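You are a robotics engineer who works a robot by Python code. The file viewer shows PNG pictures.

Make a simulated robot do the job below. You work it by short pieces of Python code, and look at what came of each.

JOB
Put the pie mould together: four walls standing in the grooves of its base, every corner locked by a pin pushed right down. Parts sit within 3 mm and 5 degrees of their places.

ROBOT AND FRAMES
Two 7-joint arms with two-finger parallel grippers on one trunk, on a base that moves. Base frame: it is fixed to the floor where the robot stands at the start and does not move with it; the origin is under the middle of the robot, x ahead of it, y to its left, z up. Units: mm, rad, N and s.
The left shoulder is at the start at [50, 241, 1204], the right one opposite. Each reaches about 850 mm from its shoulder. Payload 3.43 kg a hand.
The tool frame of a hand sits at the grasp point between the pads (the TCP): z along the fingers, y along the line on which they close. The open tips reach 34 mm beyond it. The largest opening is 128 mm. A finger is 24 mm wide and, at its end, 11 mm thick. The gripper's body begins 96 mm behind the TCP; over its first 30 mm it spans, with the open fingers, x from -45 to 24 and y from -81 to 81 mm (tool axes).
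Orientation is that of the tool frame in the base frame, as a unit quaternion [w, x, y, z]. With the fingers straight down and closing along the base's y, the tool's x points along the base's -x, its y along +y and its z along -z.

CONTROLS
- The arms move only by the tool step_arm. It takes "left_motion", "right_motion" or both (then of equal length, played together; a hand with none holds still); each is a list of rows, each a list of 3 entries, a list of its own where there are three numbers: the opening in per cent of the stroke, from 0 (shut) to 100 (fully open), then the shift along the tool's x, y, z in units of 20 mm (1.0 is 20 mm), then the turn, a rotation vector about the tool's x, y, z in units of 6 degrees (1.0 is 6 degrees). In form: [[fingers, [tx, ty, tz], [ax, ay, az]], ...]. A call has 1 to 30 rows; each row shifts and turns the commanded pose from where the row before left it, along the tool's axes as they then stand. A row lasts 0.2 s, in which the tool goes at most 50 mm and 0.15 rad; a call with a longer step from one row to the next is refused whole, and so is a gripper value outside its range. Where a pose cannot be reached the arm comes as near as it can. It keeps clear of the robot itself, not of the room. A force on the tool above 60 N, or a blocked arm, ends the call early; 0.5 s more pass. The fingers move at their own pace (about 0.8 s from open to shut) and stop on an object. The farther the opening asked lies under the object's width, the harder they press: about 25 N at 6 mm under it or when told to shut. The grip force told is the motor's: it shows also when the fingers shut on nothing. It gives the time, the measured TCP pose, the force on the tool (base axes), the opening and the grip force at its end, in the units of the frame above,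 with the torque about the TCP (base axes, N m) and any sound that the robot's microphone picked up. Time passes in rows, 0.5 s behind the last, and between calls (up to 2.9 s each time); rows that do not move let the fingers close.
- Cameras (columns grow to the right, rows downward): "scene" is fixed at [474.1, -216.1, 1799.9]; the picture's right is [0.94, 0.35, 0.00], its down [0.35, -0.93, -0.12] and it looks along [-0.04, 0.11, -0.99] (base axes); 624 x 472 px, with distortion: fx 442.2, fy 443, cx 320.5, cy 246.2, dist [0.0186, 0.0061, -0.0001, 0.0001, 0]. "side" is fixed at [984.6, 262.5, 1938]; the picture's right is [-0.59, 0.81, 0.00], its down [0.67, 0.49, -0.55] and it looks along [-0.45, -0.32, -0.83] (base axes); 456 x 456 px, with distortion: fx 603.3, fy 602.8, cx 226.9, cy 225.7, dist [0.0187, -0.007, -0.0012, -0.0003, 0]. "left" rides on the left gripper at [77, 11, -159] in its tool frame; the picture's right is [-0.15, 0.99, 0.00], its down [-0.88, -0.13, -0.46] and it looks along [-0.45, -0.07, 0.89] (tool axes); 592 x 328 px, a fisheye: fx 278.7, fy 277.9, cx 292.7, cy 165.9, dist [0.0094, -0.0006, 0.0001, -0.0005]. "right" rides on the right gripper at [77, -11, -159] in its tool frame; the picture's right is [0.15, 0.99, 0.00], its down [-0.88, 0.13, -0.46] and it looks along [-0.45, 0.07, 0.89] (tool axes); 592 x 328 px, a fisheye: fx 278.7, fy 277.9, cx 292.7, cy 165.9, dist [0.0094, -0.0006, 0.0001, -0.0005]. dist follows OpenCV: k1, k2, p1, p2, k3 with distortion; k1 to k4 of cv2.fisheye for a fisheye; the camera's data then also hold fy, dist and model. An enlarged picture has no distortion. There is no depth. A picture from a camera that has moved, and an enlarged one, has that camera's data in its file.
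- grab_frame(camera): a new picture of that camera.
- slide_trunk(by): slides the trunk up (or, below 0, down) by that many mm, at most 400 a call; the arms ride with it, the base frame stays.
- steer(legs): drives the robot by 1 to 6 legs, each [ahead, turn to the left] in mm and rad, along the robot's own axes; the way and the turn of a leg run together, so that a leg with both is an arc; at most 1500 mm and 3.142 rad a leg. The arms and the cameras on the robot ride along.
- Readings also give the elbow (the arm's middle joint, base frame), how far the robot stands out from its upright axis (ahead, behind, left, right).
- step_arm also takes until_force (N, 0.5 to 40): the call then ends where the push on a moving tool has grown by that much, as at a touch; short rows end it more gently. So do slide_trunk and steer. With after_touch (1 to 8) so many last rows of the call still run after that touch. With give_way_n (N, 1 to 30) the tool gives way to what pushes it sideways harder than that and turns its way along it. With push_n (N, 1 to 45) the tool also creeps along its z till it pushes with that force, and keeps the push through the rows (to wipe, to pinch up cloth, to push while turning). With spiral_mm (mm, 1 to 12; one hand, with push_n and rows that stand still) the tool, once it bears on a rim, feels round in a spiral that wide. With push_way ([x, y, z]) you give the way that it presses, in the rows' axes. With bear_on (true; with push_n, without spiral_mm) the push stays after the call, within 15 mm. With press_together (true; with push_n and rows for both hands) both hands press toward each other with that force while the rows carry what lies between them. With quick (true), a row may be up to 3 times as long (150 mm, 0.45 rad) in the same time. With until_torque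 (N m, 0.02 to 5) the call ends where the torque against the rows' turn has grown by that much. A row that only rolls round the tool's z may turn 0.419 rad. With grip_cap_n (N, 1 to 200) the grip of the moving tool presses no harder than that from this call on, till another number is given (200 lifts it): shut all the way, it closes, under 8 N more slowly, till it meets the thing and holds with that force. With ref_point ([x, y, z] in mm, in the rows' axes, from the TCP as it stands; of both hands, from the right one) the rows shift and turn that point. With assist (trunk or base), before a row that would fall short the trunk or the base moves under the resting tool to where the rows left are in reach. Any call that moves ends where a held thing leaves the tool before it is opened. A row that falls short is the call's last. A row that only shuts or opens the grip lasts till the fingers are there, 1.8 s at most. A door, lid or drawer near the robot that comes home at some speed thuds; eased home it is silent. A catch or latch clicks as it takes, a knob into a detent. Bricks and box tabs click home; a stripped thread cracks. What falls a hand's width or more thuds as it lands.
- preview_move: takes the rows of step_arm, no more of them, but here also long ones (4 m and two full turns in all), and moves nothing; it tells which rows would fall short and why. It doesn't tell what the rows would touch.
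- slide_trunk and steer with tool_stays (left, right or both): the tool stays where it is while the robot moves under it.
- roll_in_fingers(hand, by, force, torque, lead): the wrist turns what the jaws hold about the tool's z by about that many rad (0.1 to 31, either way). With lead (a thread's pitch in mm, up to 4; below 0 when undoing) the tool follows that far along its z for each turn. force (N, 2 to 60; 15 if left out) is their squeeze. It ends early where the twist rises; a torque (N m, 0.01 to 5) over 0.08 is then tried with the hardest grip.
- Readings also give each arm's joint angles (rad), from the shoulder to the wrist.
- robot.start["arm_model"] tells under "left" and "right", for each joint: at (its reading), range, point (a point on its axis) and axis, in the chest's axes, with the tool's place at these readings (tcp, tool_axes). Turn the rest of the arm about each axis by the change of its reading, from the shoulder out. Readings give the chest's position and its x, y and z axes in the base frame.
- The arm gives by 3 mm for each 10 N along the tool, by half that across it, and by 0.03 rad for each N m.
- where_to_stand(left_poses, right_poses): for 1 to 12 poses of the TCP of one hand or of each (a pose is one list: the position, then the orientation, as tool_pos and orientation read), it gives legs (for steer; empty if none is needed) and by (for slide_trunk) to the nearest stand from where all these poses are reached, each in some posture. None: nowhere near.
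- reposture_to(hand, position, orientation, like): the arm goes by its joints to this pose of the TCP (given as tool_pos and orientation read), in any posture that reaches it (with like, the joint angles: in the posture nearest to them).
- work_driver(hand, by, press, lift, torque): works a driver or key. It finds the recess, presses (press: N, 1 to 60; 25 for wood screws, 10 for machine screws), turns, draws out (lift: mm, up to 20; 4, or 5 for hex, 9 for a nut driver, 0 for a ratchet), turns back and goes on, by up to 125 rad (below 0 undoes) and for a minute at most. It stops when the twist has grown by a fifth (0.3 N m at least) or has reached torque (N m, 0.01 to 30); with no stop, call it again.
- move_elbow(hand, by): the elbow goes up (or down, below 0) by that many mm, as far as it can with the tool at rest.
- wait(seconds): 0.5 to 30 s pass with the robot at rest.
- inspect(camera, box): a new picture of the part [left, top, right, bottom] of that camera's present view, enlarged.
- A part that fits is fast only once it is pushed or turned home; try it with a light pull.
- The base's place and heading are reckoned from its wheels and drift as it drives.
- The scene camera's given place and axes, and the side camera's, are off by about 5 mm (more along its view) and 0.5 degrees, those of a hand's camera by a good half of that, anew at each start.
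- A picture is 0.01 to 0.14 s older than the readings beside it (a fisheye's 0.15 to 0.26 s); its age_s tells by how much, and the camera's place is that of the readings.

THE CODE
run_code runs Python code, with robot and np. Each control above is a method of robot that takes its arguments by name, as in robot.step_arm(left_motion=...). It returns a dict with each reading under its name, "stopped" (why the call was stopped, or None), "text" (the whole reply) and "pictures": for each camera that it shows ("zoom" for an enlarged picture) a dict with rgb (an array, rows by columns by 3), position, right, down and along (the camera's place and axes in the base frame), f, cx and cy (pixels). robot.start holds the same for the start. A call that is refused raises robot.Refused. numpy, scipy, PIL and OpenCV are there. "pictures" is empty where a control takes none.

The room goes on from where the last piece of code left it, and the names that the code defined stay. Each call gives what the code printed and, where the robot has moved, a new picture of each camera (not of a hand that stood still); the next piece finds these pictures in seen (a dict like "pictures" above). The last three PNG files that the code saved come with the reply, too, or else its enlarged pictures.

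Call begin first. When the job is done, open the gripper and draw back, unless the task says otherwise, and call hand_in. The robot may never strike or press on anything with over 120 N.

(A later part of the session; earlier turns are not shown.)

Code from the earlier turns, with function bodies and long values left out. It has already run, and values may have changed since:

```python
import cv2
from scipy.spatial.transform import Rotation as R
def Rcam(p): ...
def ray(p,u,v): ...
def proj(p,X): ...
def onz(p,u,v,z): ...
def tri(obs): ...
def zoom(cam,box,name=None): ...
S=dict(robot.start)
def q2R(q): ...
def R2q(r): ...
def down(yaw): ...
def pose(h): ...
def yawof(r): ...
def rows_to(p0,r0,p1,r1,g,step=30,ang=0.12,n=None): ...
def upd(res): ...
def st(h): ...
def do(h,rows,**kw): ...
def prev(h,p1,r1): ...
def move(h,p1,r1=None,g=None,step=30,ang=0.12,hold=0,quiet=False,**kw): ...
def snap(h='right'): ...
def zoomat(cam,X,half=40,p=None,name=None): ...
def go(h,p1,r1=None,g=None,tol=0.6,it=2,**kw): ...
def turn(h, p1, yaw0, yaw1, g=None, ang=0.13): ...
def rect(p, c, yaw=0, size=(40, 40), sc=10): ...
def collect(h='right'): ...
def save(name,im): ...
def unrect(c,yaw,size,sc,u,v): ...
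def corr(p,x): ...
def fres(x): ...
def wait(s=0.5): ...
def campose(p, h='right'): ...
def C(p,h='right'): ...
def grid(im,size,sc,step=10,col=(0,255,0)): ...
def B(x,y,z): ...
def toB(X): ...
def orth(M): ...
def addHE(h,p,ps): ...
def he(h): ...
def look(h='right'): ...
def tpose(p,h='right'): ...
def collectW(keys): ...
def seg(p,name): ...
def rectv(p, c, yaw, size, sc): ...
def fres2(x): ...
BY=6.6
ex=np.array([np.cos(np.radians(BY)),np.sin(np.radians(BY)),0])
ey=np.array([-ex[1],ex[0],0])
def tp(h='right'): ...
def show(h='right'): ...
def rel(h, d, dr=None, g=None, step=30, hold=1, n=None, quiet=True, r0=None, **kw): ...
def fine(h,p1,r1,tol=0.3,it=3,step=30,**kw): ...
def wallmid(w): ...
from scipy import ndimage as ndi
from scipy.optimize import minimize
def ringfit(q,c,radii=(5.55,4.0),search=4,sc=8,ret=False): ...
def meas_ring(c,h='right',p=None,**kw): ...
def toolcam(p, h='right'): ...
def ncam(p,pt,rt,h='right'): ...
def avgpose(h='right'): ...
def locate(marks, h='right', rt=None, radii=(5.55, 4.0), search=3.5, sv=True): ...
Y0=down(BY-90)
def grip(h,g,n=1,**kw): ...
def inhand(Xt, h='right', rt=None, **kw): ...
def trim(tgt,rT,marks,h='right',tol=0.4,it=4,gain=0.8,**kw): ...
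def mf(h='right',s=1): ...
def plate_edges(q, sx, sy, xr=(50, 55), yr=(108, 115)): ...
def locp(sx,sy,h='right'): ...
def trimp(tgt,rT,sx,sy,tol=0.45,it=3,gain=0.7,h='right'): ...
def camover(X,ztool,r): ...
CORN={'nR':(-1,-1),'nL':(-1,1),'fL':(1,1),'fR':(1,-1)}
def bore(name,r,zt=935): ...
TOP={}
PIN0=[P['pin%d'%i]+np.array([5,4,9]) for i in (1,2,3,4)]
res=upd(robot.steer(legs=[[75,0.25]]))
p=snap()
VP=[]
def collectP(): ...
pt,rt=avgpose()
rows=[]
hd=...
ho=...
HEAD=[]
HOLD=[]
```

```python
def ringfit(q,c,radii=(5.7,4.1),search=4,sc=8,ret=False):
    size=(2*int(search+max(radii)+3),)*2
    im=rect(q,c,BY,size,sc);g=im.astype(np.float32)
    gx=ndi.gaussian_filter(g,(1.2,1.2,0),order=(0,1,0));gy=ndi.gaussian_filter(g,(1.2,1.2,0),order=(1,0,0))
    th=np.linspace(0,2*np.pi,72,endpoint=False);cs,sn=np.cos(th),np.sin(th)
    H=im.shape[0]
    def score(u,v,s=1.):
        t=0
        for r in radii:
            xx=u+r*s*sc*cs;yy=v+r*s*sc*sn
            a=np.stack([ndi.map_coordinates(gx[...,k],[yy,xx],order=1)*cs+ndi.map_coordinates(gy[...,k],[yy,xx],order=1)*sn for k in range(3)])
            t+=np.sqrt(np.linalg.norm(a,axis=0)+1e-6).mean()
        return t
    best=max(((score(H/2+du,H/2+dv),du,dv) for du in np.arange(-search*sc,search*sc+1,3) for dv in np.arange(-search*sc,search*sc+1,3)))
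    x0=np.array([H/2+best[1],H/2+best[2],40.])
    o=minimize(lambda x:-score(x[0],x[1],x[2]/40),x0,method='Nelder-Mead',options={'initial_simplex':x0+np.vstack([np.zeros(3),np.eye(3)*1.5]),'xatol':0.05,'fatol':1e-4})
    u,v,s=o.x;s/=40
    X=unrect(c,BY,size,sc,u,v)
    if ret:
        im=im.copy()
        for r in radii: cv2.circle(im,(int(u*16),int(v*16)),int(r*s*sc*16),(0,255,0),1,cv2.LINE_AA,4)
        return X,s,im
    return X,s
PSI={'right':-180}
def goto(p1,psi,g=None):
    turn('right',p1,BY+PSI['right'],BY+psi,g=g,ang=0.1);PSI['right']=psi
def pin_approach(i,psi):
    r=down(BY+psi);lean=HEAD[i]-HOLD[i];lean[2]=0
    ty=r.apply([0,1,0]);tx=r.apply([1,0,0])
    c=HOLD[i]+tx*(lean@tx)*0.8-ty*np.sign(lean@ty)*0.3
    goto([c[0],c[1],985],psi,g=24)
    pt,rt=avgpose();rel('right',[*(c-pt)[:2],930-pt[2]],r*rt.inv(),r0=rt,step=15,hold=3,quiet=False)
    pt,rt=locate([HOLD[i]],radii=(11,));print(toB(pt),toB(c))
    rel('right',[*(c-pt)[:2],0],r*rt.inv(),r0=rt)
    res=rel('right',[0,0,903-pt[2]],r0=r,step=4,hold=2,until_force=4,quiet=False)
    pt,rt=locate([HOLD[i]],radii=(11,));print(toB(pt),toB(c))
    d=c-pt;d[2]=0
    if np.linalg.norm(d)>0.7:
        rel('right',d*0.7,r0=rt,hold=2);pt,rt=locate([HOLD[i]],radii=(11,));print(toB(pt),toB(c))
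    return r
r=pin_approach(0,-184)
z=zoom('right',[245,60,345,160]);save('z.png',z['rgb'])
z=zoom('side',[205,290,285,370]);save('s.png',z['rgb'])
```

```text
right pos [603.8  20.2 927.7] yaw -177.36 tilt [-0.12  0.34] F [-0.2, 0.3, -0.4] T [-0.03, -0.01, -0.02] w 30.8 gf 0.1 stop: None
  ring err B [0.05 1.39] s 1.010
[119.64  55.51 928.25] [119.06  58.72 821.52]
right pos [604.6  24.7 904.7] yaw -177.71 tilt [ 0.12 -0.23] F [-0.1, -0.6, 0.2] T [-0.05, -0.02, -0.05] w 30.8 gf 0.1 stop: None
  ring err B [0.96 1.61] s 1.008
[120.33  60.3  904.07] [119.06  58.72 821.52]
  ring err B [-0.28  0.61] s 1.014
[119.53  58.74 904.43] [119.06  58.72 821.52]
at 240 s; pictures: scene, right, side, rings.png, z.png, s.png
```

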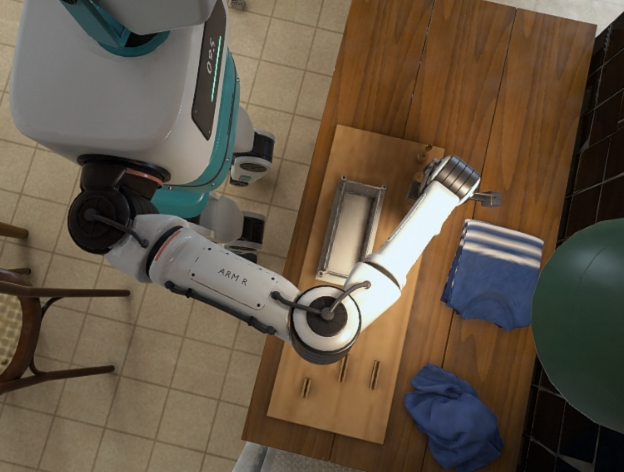

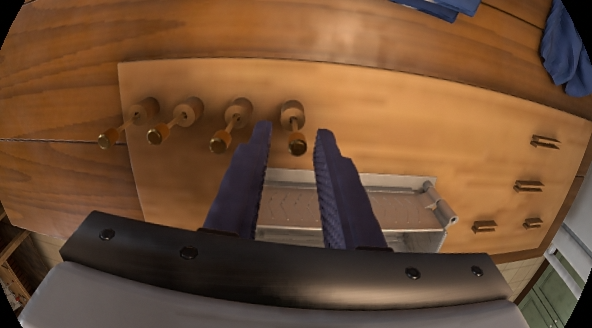

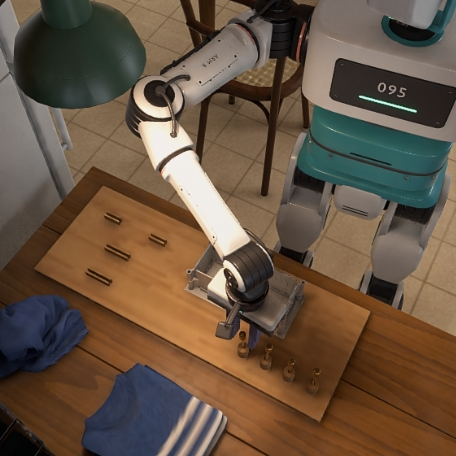

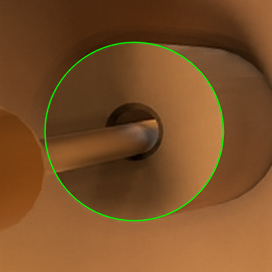

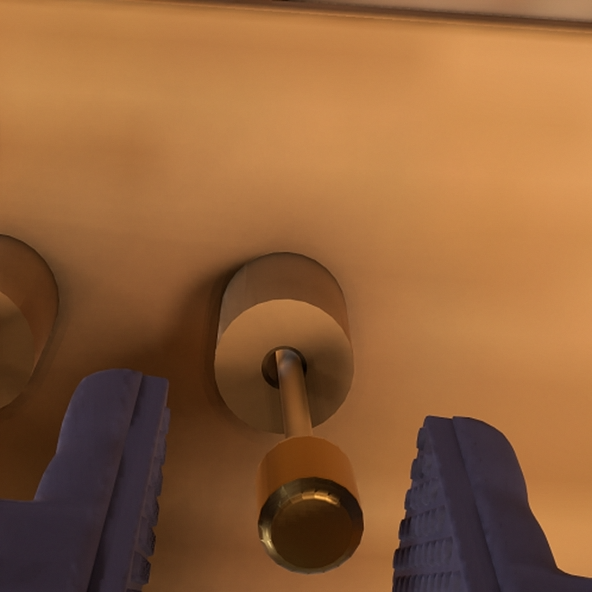

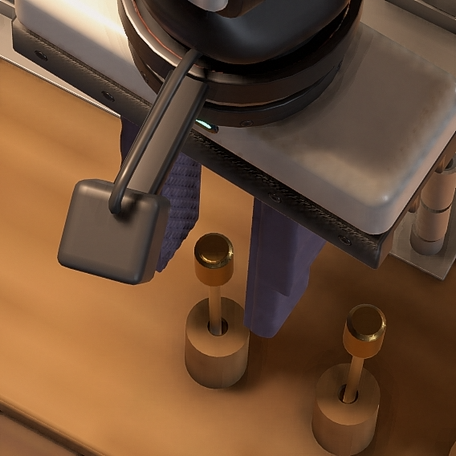

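```python
def pin_lift(r):
    grip('right',17);grip('right',12);grip('right',0,3)
    zg=avgpose()[0][2]
    rel('right',[0,0,35],r0=r,step=4,hold=2,quiet=False)
    rel('right',[0,0,80],r0=r,step=15,hold=3,quiet=False)
    return zg
def pinview():
    z=zoom('right',[255,85,335,165]);q=toolcam(z)
    # plane y=0 is seen edge-on, so draw the nominal axis instead
    im=z['rgb'].copy()
    for zz in (19,37,60,85,110):
        u,v=proj(q,[0,0,zz])[0];cv2.drawMarker(im,(int(round(u)),int(round(v))),(0,255,0),cv2.MARKER_CROSS,6,1);cv2.putText(im,str(zz),(int(u)+60,int(v)),0,0.4,(0,255,0),1)
    save('pin.png',cv2.resize(im,None,fx=1.6,fy=1.6,interpolation=cv2.INTER_CUBIC));return z,q
zg=pin_lift(r);print(zg)
z,q=pinview()
pt,rt=avgpose()
zs=zoomat('side',pt-[0,0,70],38);save('s.png',zs['rgb'])
```

```text
right pos [603.4  21.2 903.5] yaw -177.94 tilt [ 0.23 -0.22] F [-0.9, 0.6, -0.1] T [-0.01, -0.05, 0.01] w 22.2 gf 0.2 stop: None
right pos [603.4  21.2 903.5] yaw -177.94 tilt [ 0.23 -0.22] F [0.1, 0.3, 0.0] T [0.01, 0.01, -0.02] w 14.9 gf 0.1 stop: None
right pos [603.4  21.1 903.5] yaw -177.94 tilt [ 0.23 -0.22] F [-0.4, 0.1, -0.1] T [-0.01, 0.0, -0.01] w 11.4 gf 24.8 stop: None
right pos [603.2  21.  940.9] yaw -177.94 tilt [ 0.23 -0.22] F [0.4, -0.7, -0.7] T [-0.01, 0.01, -0.01] w 11.4 gf 24.9 stop: None
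right pos [ 602.7   21.6 1020.2] yaw -177.71 tilt [ 0.   -0.23] F [-0.2, 0.3, 0.2] T [0.02, -0.05, -0.03] w 11.4 gf 25.0 stop: None
904.3820742923788
at 246 s; pictures: scene, right, side, pin.png, s.png
```

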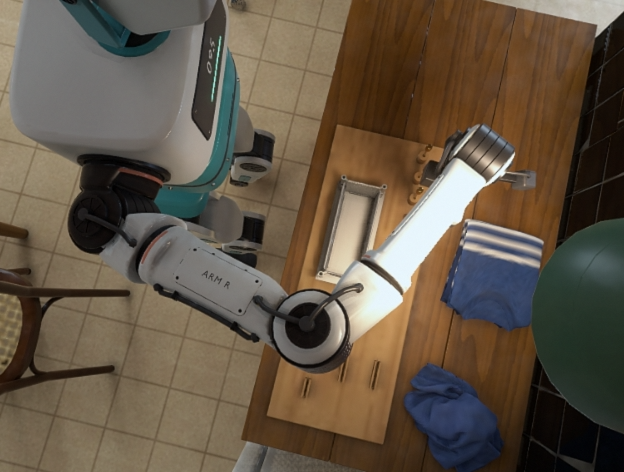

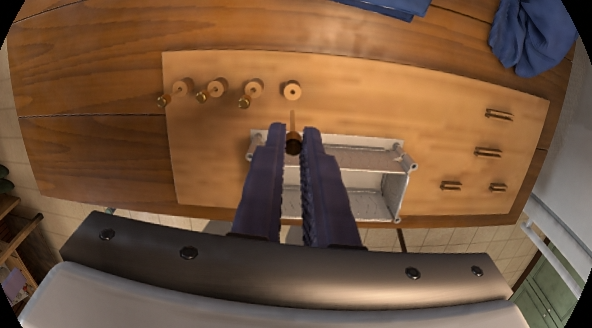

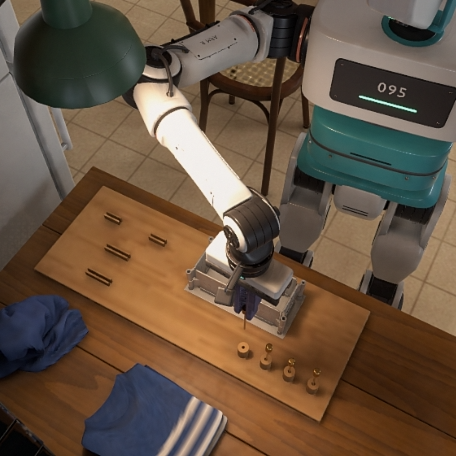

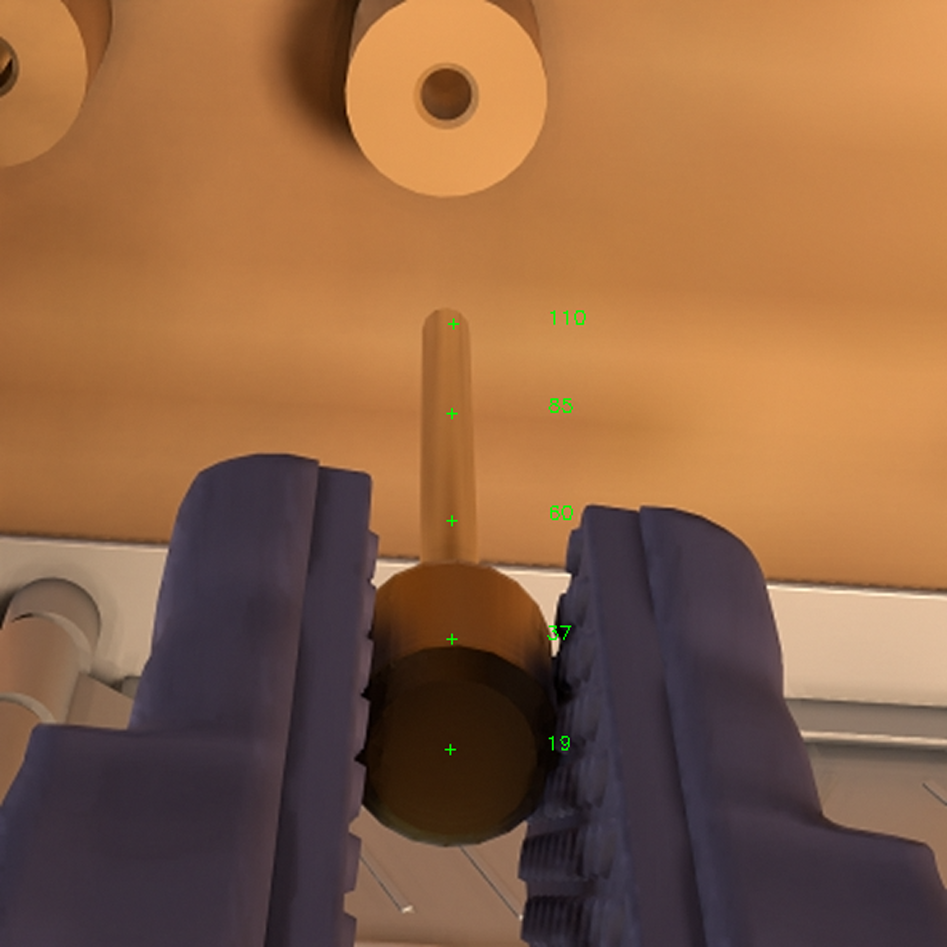

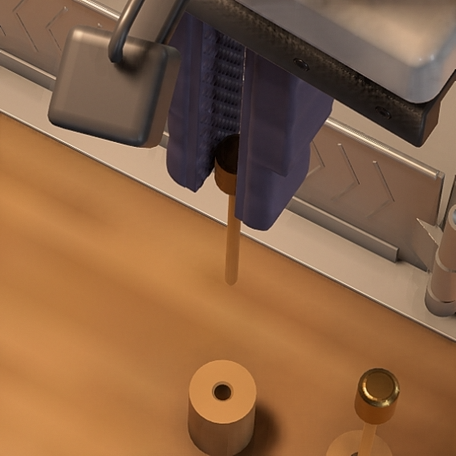

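```python
def tipmeas(u,v,q,zt):
    return onz(q,u/1.6,v/1.6,zt)
print(tipmeas(445,330,q,108),tipmeas(452,757,q,19))
def sideline(h='right',L=108):
    pt,rt=avgpose(h);zs=zoomat('side',pt-[0,0,85]-np.array([5,4,9]),38)
    im=cv2.resize(zs['rgb'],None,fx=2,fy=2,interpolation=cv2.INTER_CUBIC)
    o=pt-np.array([5,4,9])+np.array(zs['right'])*8
    a,b=proj(zs,[o-[0,0,30],o-[0,0,200]])*2
    cv2.line(im,tuple(int(round(x*16)) for x in a),tuple(int(round(x*16)) for x in b),(0,255,0),1,cv2.LINE_AA,4)
    save('s.png',im);return zs
cur='fR';psi=-225;r=down(BY+psi)
goto([*TOP[cur][:2],1020],psi)
pt,rt=avgpose();rel('right',[*(TOP[cur]-pt)[:2],992-pt[2]],r*rt.inv(),r0=rt,step=8,hold=3,until_force=3,quiet=False)
pt,rt=locate([TOP[cur]],radii=(5.7,4.1));print(toB(pt),toB(TOP[cur]),np.degrees(rt.apply([0,0,1])[:2]))
z,q=pinview();zs=sideline()
```

```text
[ -0.09  -0.62 108.  ] [-0.47  0.19 19.  ]
right pos [ 546.7 -152.3  991.7] yaw 141.46 tilt [ 0.1 -0.4] F [0.0, -0.1, 0.7] T [0.01, -0.01, -0.01] w 11.4 gf 25.7 stop: None
  ring err B [-0.01 -1.78] s 0.998
[  43.27 -105.05  992.04] [  45.08 -106.16  865.5 ] [ 0.05 -0.38]
at 250 s; pictures: scene, right, side, rings.png, pin.png, s.png
```

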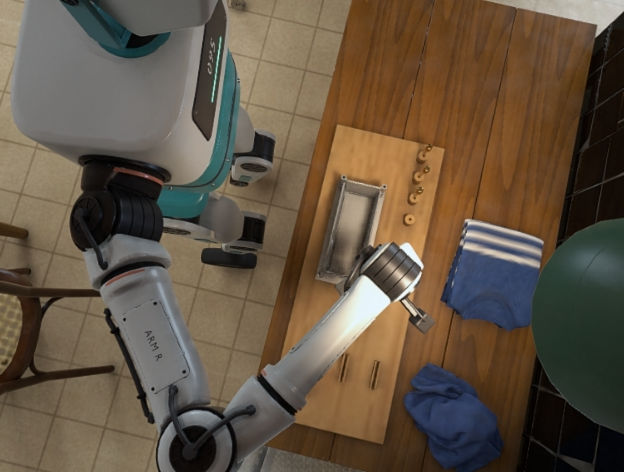

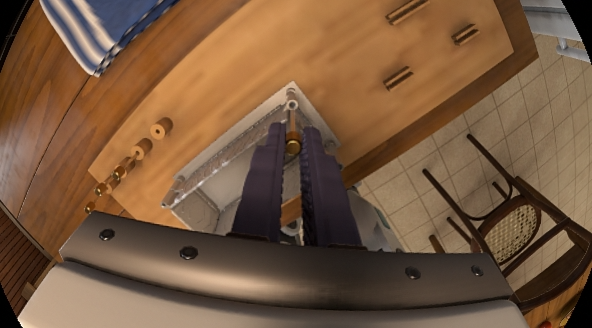

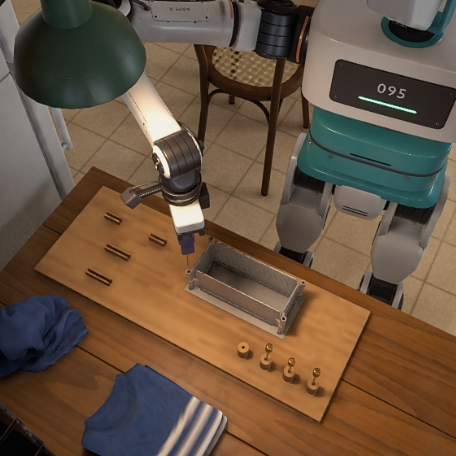

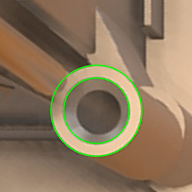

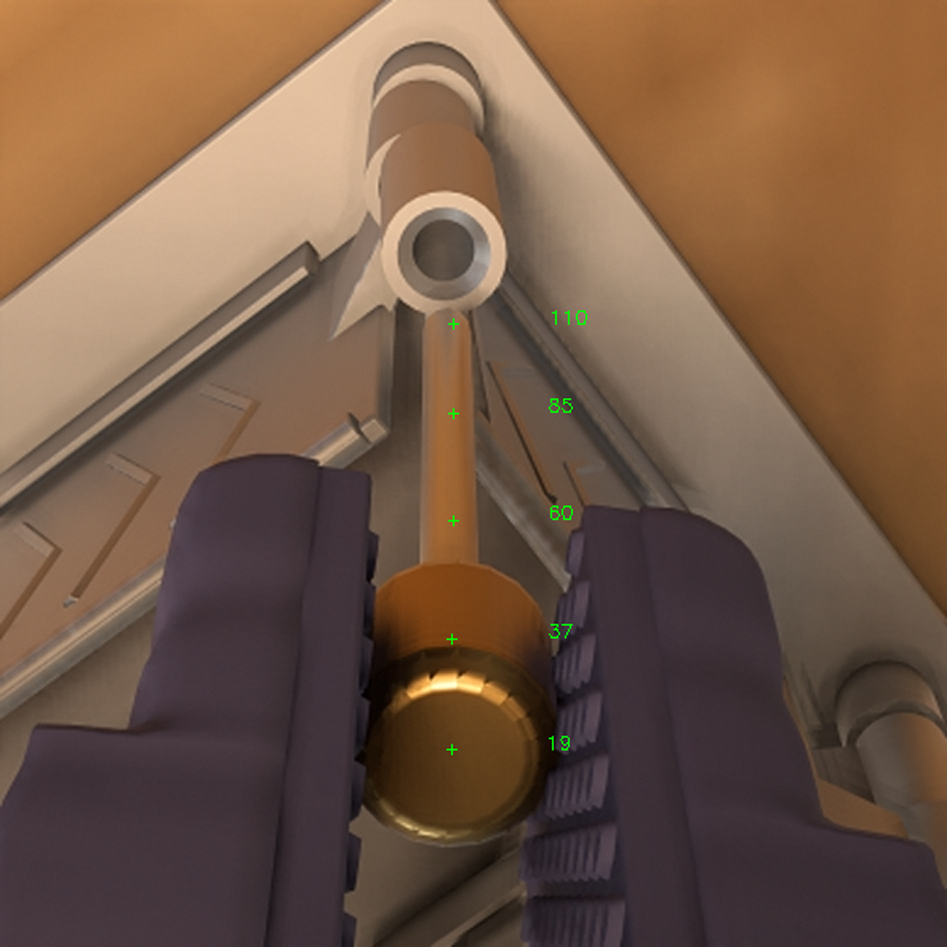

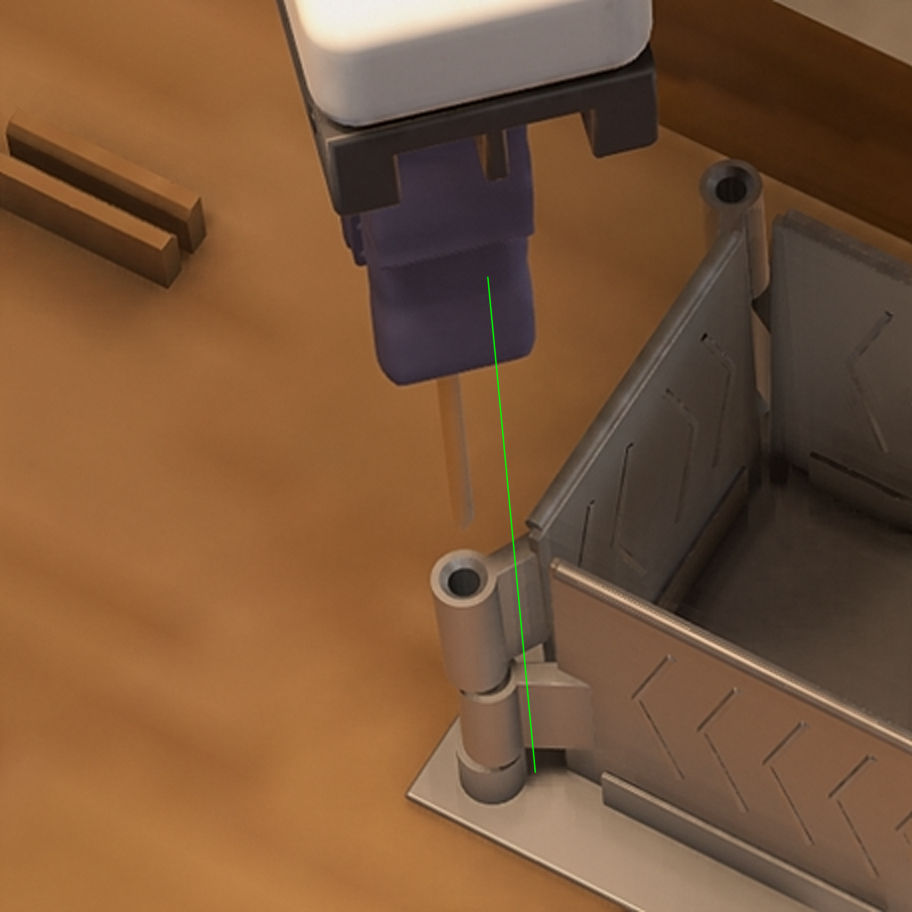

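```python
TIP=np.array([0.4,-0.6,107.])
def tipnow(cur):
    pt,rt=locate([TOP[cur]],radii=(5.7,4.1),search=3);t=pt+rt.apply(TIP)
    print('  tip',toB(t),'ring',toB(TOP[cur]),'tilt',np.degrees(rt.apply([0,0,1])[:2]));return t,pt,rt
def aim(cur,r,tol=0.5,it=3):
    for i in range(it+1):
        t,pt,rt=tipnow(cur);d=TOP[cur]-t;d[2]=0
        if np.linalg.norm(d)<tol or i==it:break
        rel('right',d*0.7,r0=rt,hold=2)
    return t,pt,rt
t,pt,rt=tipnow(cur)
d=TOP[cur]-(pt+r.apply(TIP));d[2]=871-t[2]
rel('right',d*[0.8,0.8,1],R.from_rotvec((r*rt.inv()).as_rotvec()*0.5),r0=rt,step=3,hold=2,until_force=3)
t,pt,rt=aim(cur,r)
res=rel('right',[0,0,848-t[2]],r0=rt,step=1.2,hold=0,until_force=3,quiet=False)
mf();t,pt,rt=tipnow(cur)
z,q=pinview();zs=sideline()
```

```text
ring err B [-0.01 -1.78] s 0.998
  tip [  43.99 -105.62  885.04] ring [  45.08 -106.16  865.5 ] tilt [ 0.05 -0.38]
  ring err B [ 0.14 -0.96] s 0.997
  tip [  46.2  -106.65  871.27] ring [  45.08 -106.16  865.5 ] tilt [0.2  0.29]
  ring err B [ 1.49 -1.32] s 0.997
  tip [  44.92 -105.86  870.53] ring [  45.08 -106.16  865.5 ] tilt [0.38 0.33]
right pos [ 547.7 -153.5  956.9] yaw 141.46 tilt [0.29 0.14] F [0.5, 0.0, -0.6] T [0.0, 0.01, -0.01] w 11.4 gf 25.1 stop: None
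mean F [0.05, -0.09, -0.42] B [ 0.04 -0.1 ] T [-0.03, 0.01, 0.0]
  ring err B [ 0.03 -2.27] s 1.000
  tip [  44.71 -105.62  849.92] ring [  45.08 -106.16  865.5 ] tilt [0.23 0.21]
at 258 s; pictures: scene, right, side, rings.png, pin.png, s.png
```

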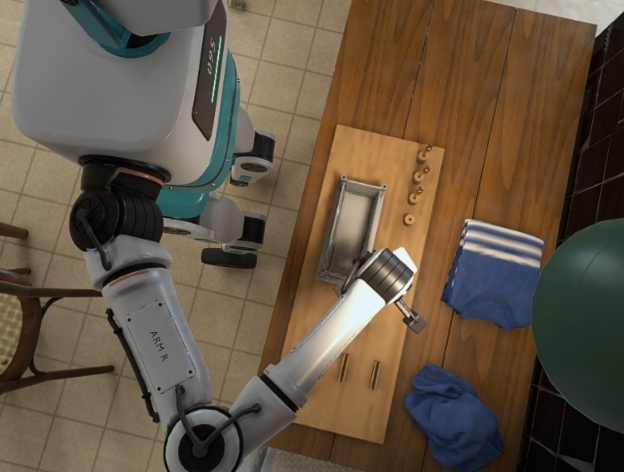

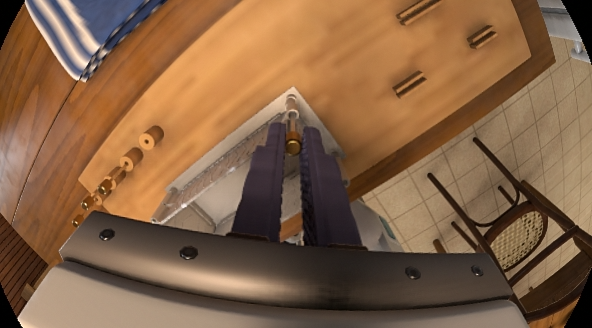

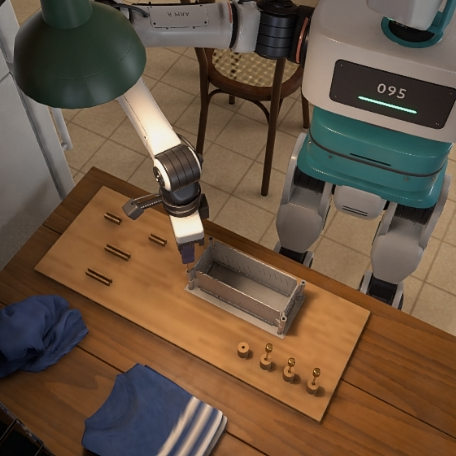

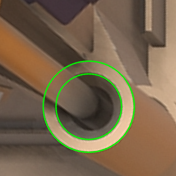

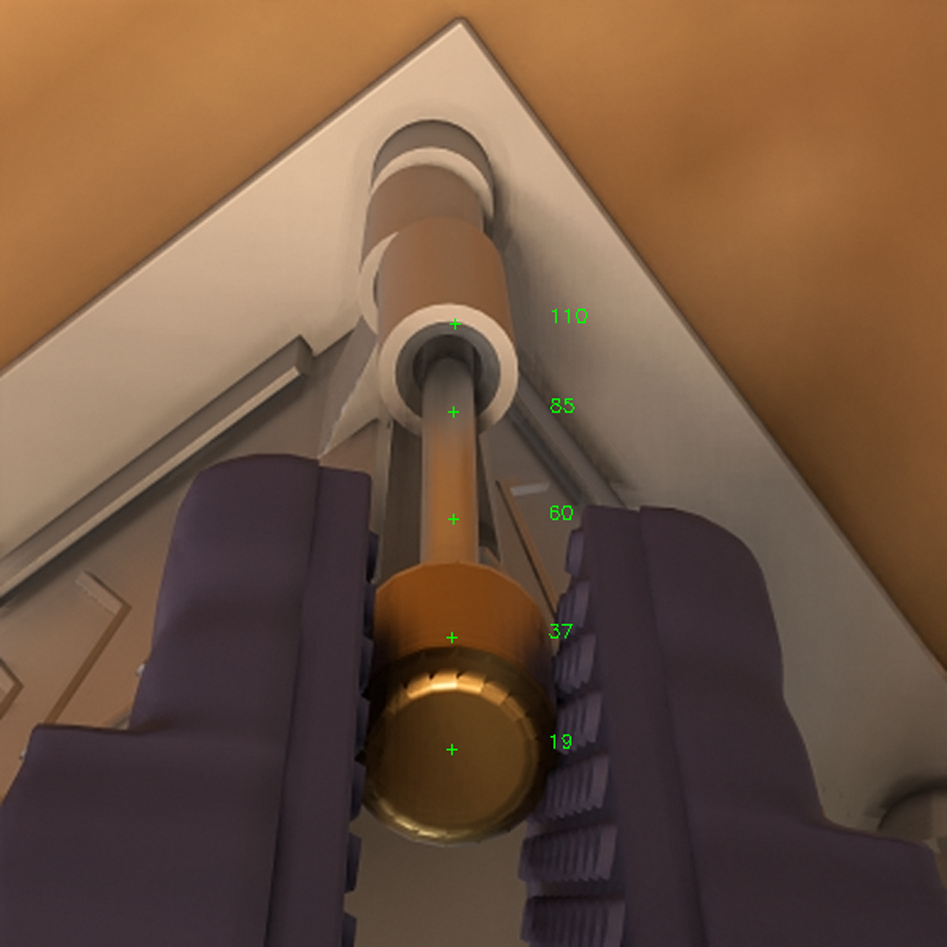

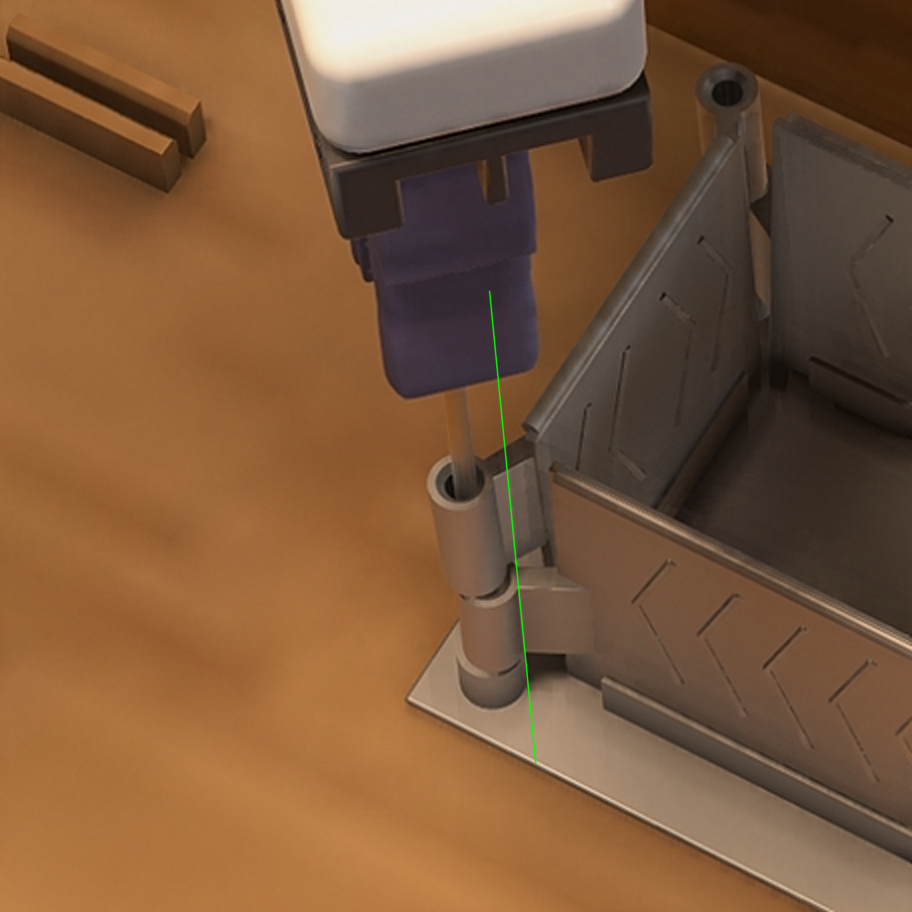

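```python
rel('right',0.3*ex+0.8*ey,r0=rt,hold=1)
res=rel('right',[0,0,-35],r0=rt,step=1.2,hold=0,until_force=4,quiet=False)
mf();show()
if not res['stopped']:
    res=rel('right',[0,0,-24],r0=rt,step=1.,hold=0,until_force=6,quiet=False)
    mf();show()
print(S['text'][-400:])
z,q=pinview();zs=zoomat('side',TOP[cur]-[5,4,25],38);save('s.png',zs['rgb'])
```

```text
right pos [ 548.2 -152.3  921. ] yaw 141.46 tilt [0.33 0.25] F [-0.5, 0.6, -0.5] T [0.0, 0.02, 0.04] w 11.4 gf 25.2 stop: None
mean F [-0.04, 0.07, -0.18] B [-0.03  0.07] T [-0.05, 0.02, 0.03]
  cam-derived [ 549.65 -150.91  919.68] B [  45.89 -106.57  919.68] yaw 141.42 tilt [0.27 0.17]
right pos [ 550.  -151.5  905.5] yaw 141.46 tilt [0.08 0.22] F [-0.2, 0.3, 1.0] T [-0.02, 0.03, 0.01] w 11.4 gf 24.9 stop: stopped in row 18 (right hand): the force on the tool changed by as much as was asked; the commanded pose now lies on the row's line, as far along as the tool got
mean F [0.37, -0.05, 0.23] B [ 0.36 -0.09] T [-0.02, 0.0, 0.0]
  cam-derived [ 547.96 -151.01  907.02] B [  44.19 -106.48  907.02] yaw 141.39 tilt [0.3 0.3]
 0.0]
right_grip_width: 11.4
right_gripper_force: 25.2
right_joint angles: [1.794, 0.991, -2.058, 1.957, -1.573, 1.241, 1.859]
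right_elbow: [420.9, -409.3, 1237.5]
trunk travel left (down, up): [-376.0, 25.0]
robot x, y, heading: [73.1, 6.8, 0.249]
stands out: [496.0, 280.0, 592.0, 561.0]
chest position: [74.6, 9.4, 1205.7]
chest axes: [[0.969, 0.2469, 0.0], [-0.2469, 0.969, 0.0], [0.0, 0.0, 1.0]]
at 271 s; pictures: scene, right, side, pin.png, s.png
```

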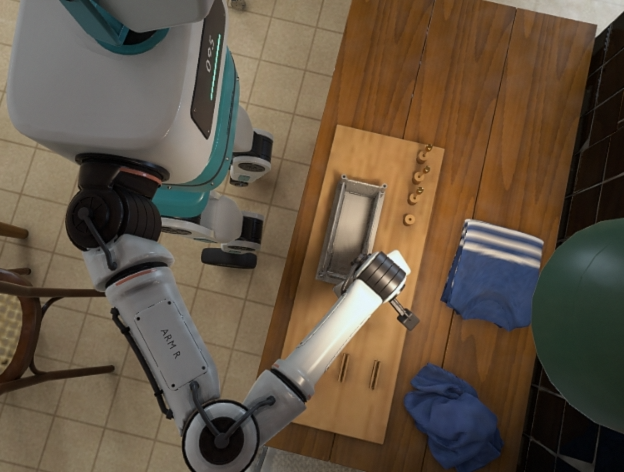

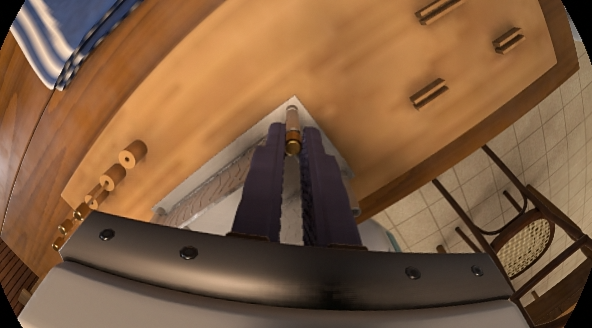

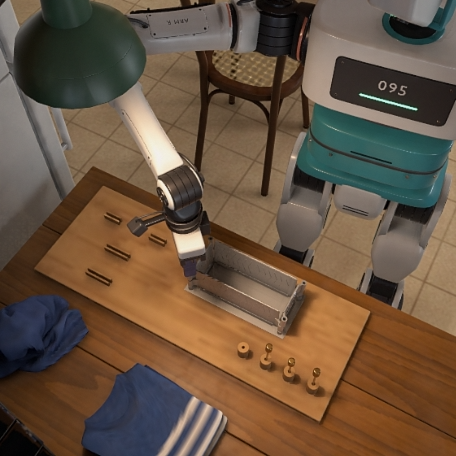

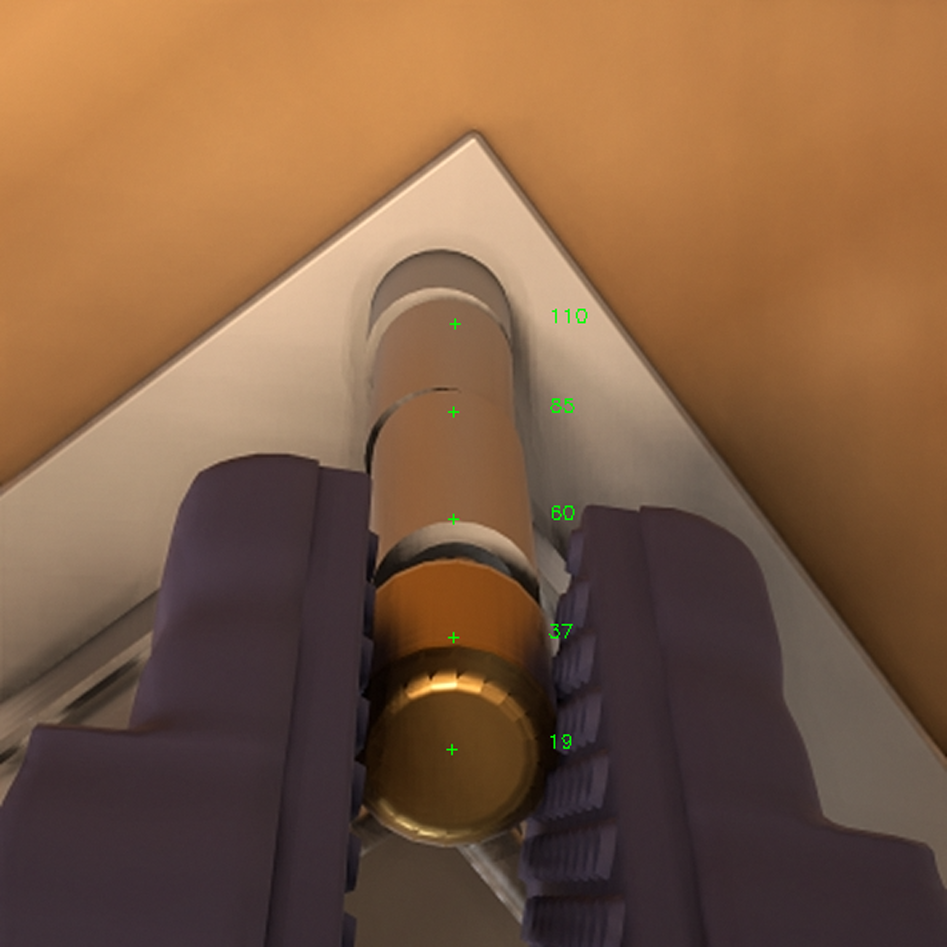

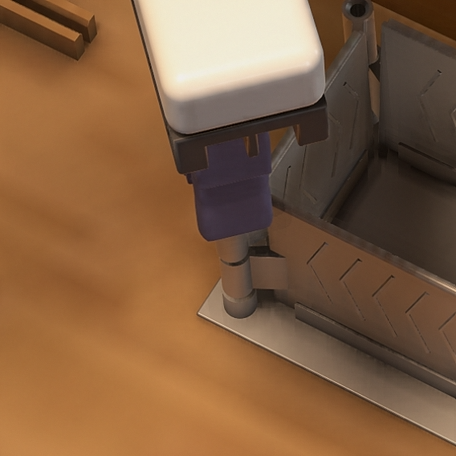

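```python
res=rel('right',[0,0,-12],r0=rt,step=0.8,hold=0,until_force=15,quiet=False)
mf();show()
grip('right',12,2);grip('right',24,1)
rel('right',[0,0,50],r0=r,step=10,quiet=False)
z,q=pinview();zs=zoomat('side',TOP[cur]-[5,4,25],38);save('s.png',cv2.resize(zs['rgb'],None,fx=2,fy=2,interpolation=cv2.INTER_CUBIC))
```

```text
right pos [ 548.7 -153.5  905.9] yaw 141.36 tilt [0.22 0.29] F [-1.7, 0.4, 2.8] T [0.07, 0.06, -0.02] w 11.4 gf 25.3 stop: stopped in row 11 (right hand): the force on the tool changed by as much as was asked; the commanded pose now lies on the row's line, as far along as the tool got
mean F [-0.69, 0.32, 2.78] B [-0.65  0.4 ] T [0.04, 0.03, 0.0]
  cam-derived [ 548.3  -151.57  905.93] B [  44.47 -107.07  905.93] yaw 141.33 tilt [0.23 0.33]
right pos [ 547.5 -152.9  903.9] yaw 141.36 tilt [0.22 0.29] F [-0.7, 0.5, 0.3] T [0.02, -0.01, 0.01] w 15.4 gf 0.1 stop: None
right pos [ 547.5 -152.9  904. ] yaw 141.36 tilt [0.22 0.29] F [0.8, 0.8, 0.6] T [-0.02, -0.01, 0.01] w 30.6 gf 0.1 stop: None
right pos [ 545.6 -153.   954.8] yaw 141.36 tilt [0.22 0.29] F [0.6, -0.1, -0.1] T [-0.01, 0.01, 0.0] w 30.6 gf 0.1 stop: None
at 277 s; pictures: scene, right, side, pin.png, s.png
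```

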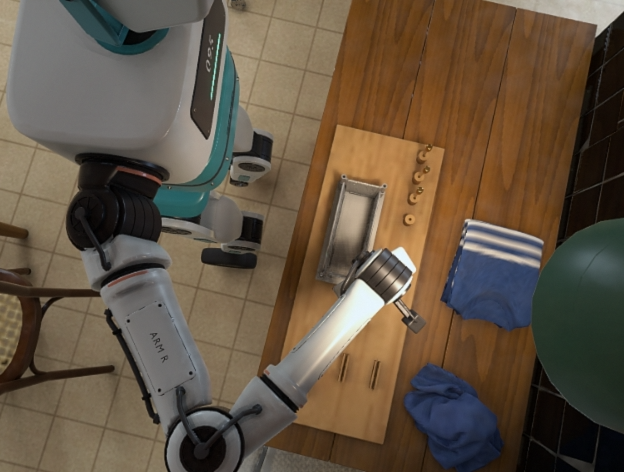

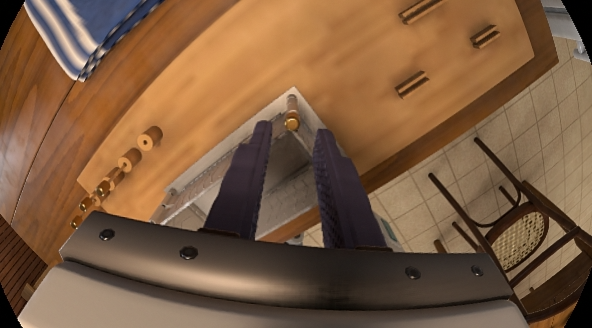

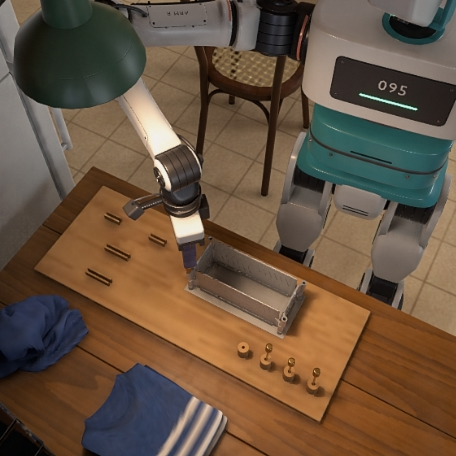

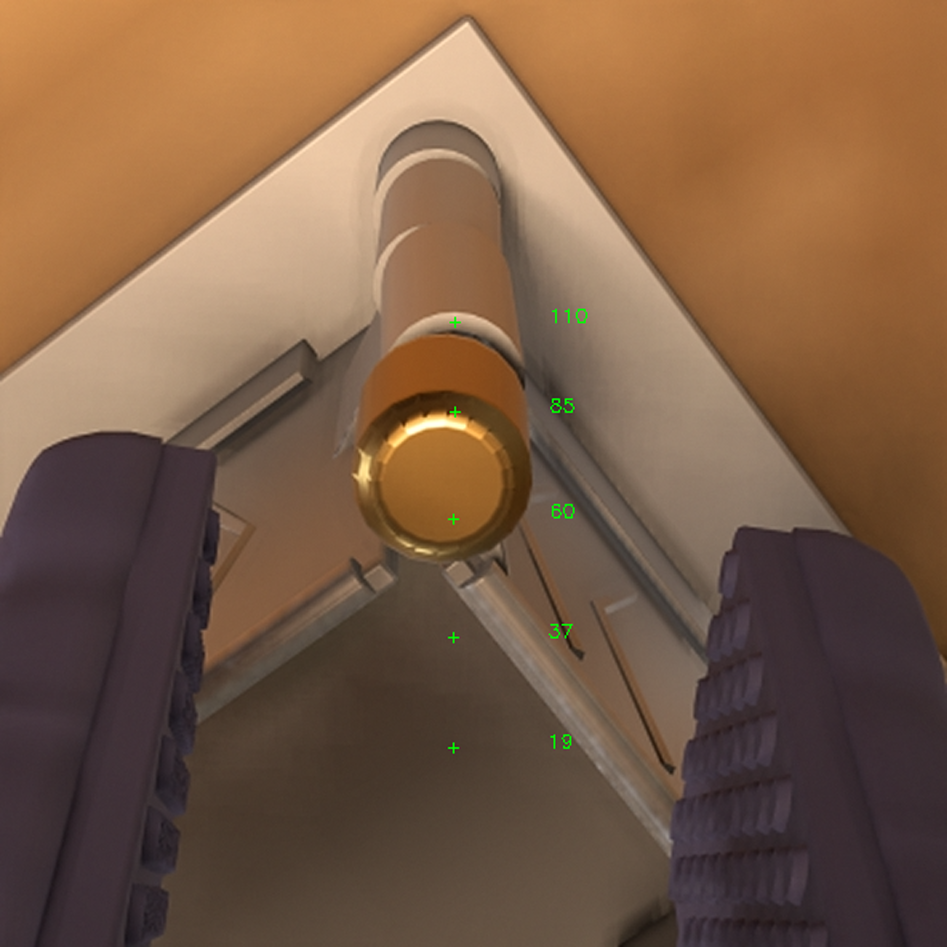

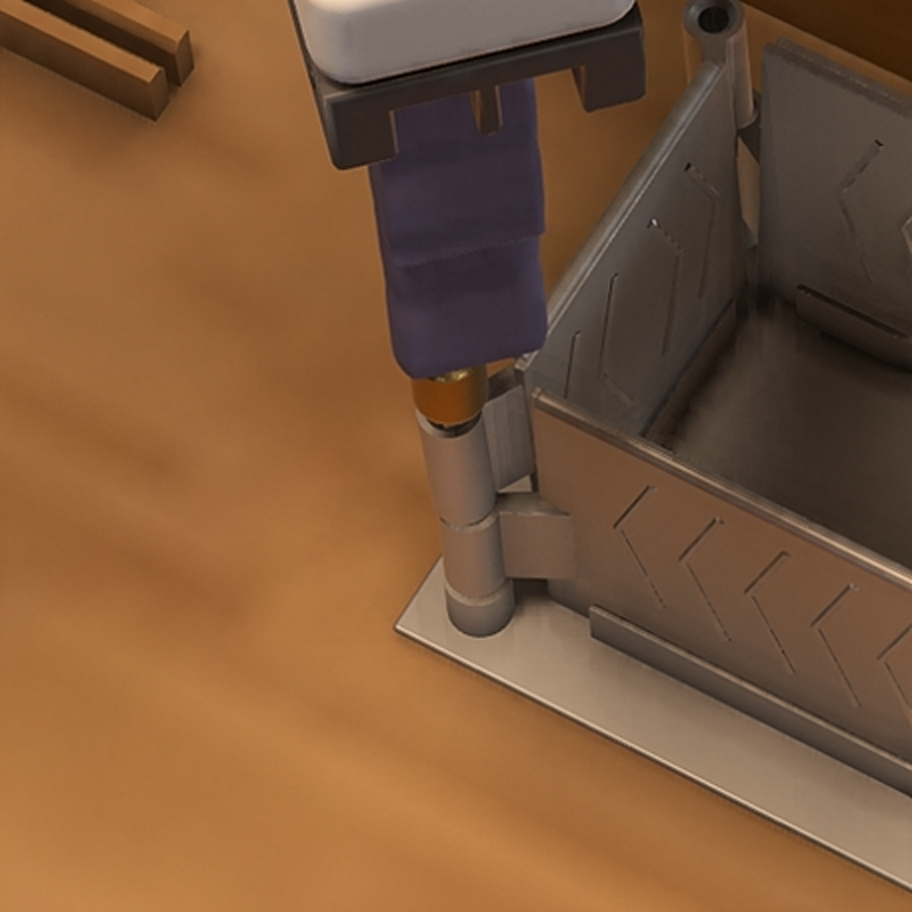

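```python
rel('right',[0,0,35],r0=r)
r=pin_approach(1,-131)
zg=pin_lift(r);print(zg)
z,q=pinview();zs=sideline()
```

```text
right pos [597.1  71.4 929.3] yaw -124.56 tilt [0.35 0.31] F [-0.5, 0.1, 0.0] T [-0.01, -0.03, -0.02] w 30.6 gf 0.1 stop: None
  ring err B [ 0.12 -0.51] s 1.011
[118.61 109.13 929.62] [119.18 109.13 821.64]
right pos [598.3  70.6 901.8] yaw -124.21 tilt [-0.15  0.05] F [0.1, 0.6, 0.2] T [-0.01, 0.01, -0.02] w 30.6 gf 0.1 stop: None
  ring err B [-0.26  0.31] s 1.010
[119.92 108.75 902.2 ] [119.18 109.13 821.64]
  ring err B [-0.56  0.69] s 1.010
[120.1  108.41 902.34] [119.18 109.13 821.64]
right pos [598.  71. 902.] yaw -124.15 tilt [-0.09 -0.57] F [-0.2, 0.1, -0.7] T [0.04, 0.0, 0.03] w 21.6 gf 0.0 stop: None
right pos [598.   71.1 902. ] yaw -124.15 tilt [-0.09 -0.57] F [1.1, -0.3, -0.6] T [0.0, 0.01, 0.03] w 15.3 gf 0.1 stop: None
right pos [598.1  70.8 902. ] yaw -124.05 tilt [-0.1  -0.05] F [0.0, 0.3, -0.3] T [-0.04, -0.02, -0.01] w 11.5 gf 25.5 stop: None
right pos [599.5  69.3 937.9] yaw -124.05 tilt [-0.1  -0.05] F [-0.7, 0.7, 0.0] T [0.01, 0.01, -0.02] w 11.5 gf 25.2 stop: None
right pos [ 598.5   70.5 1017.5] yaw -124.05 tilt [-0.1  -0.05] F [-0.7, 0.3, 0.7] T [0.02, -0.01, 0.02] w 11.5 gf 25.0 stop: None
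902.4406101645565
at 294 s; pictures: scene, right, side, rings.png, pin.png, s.png
```

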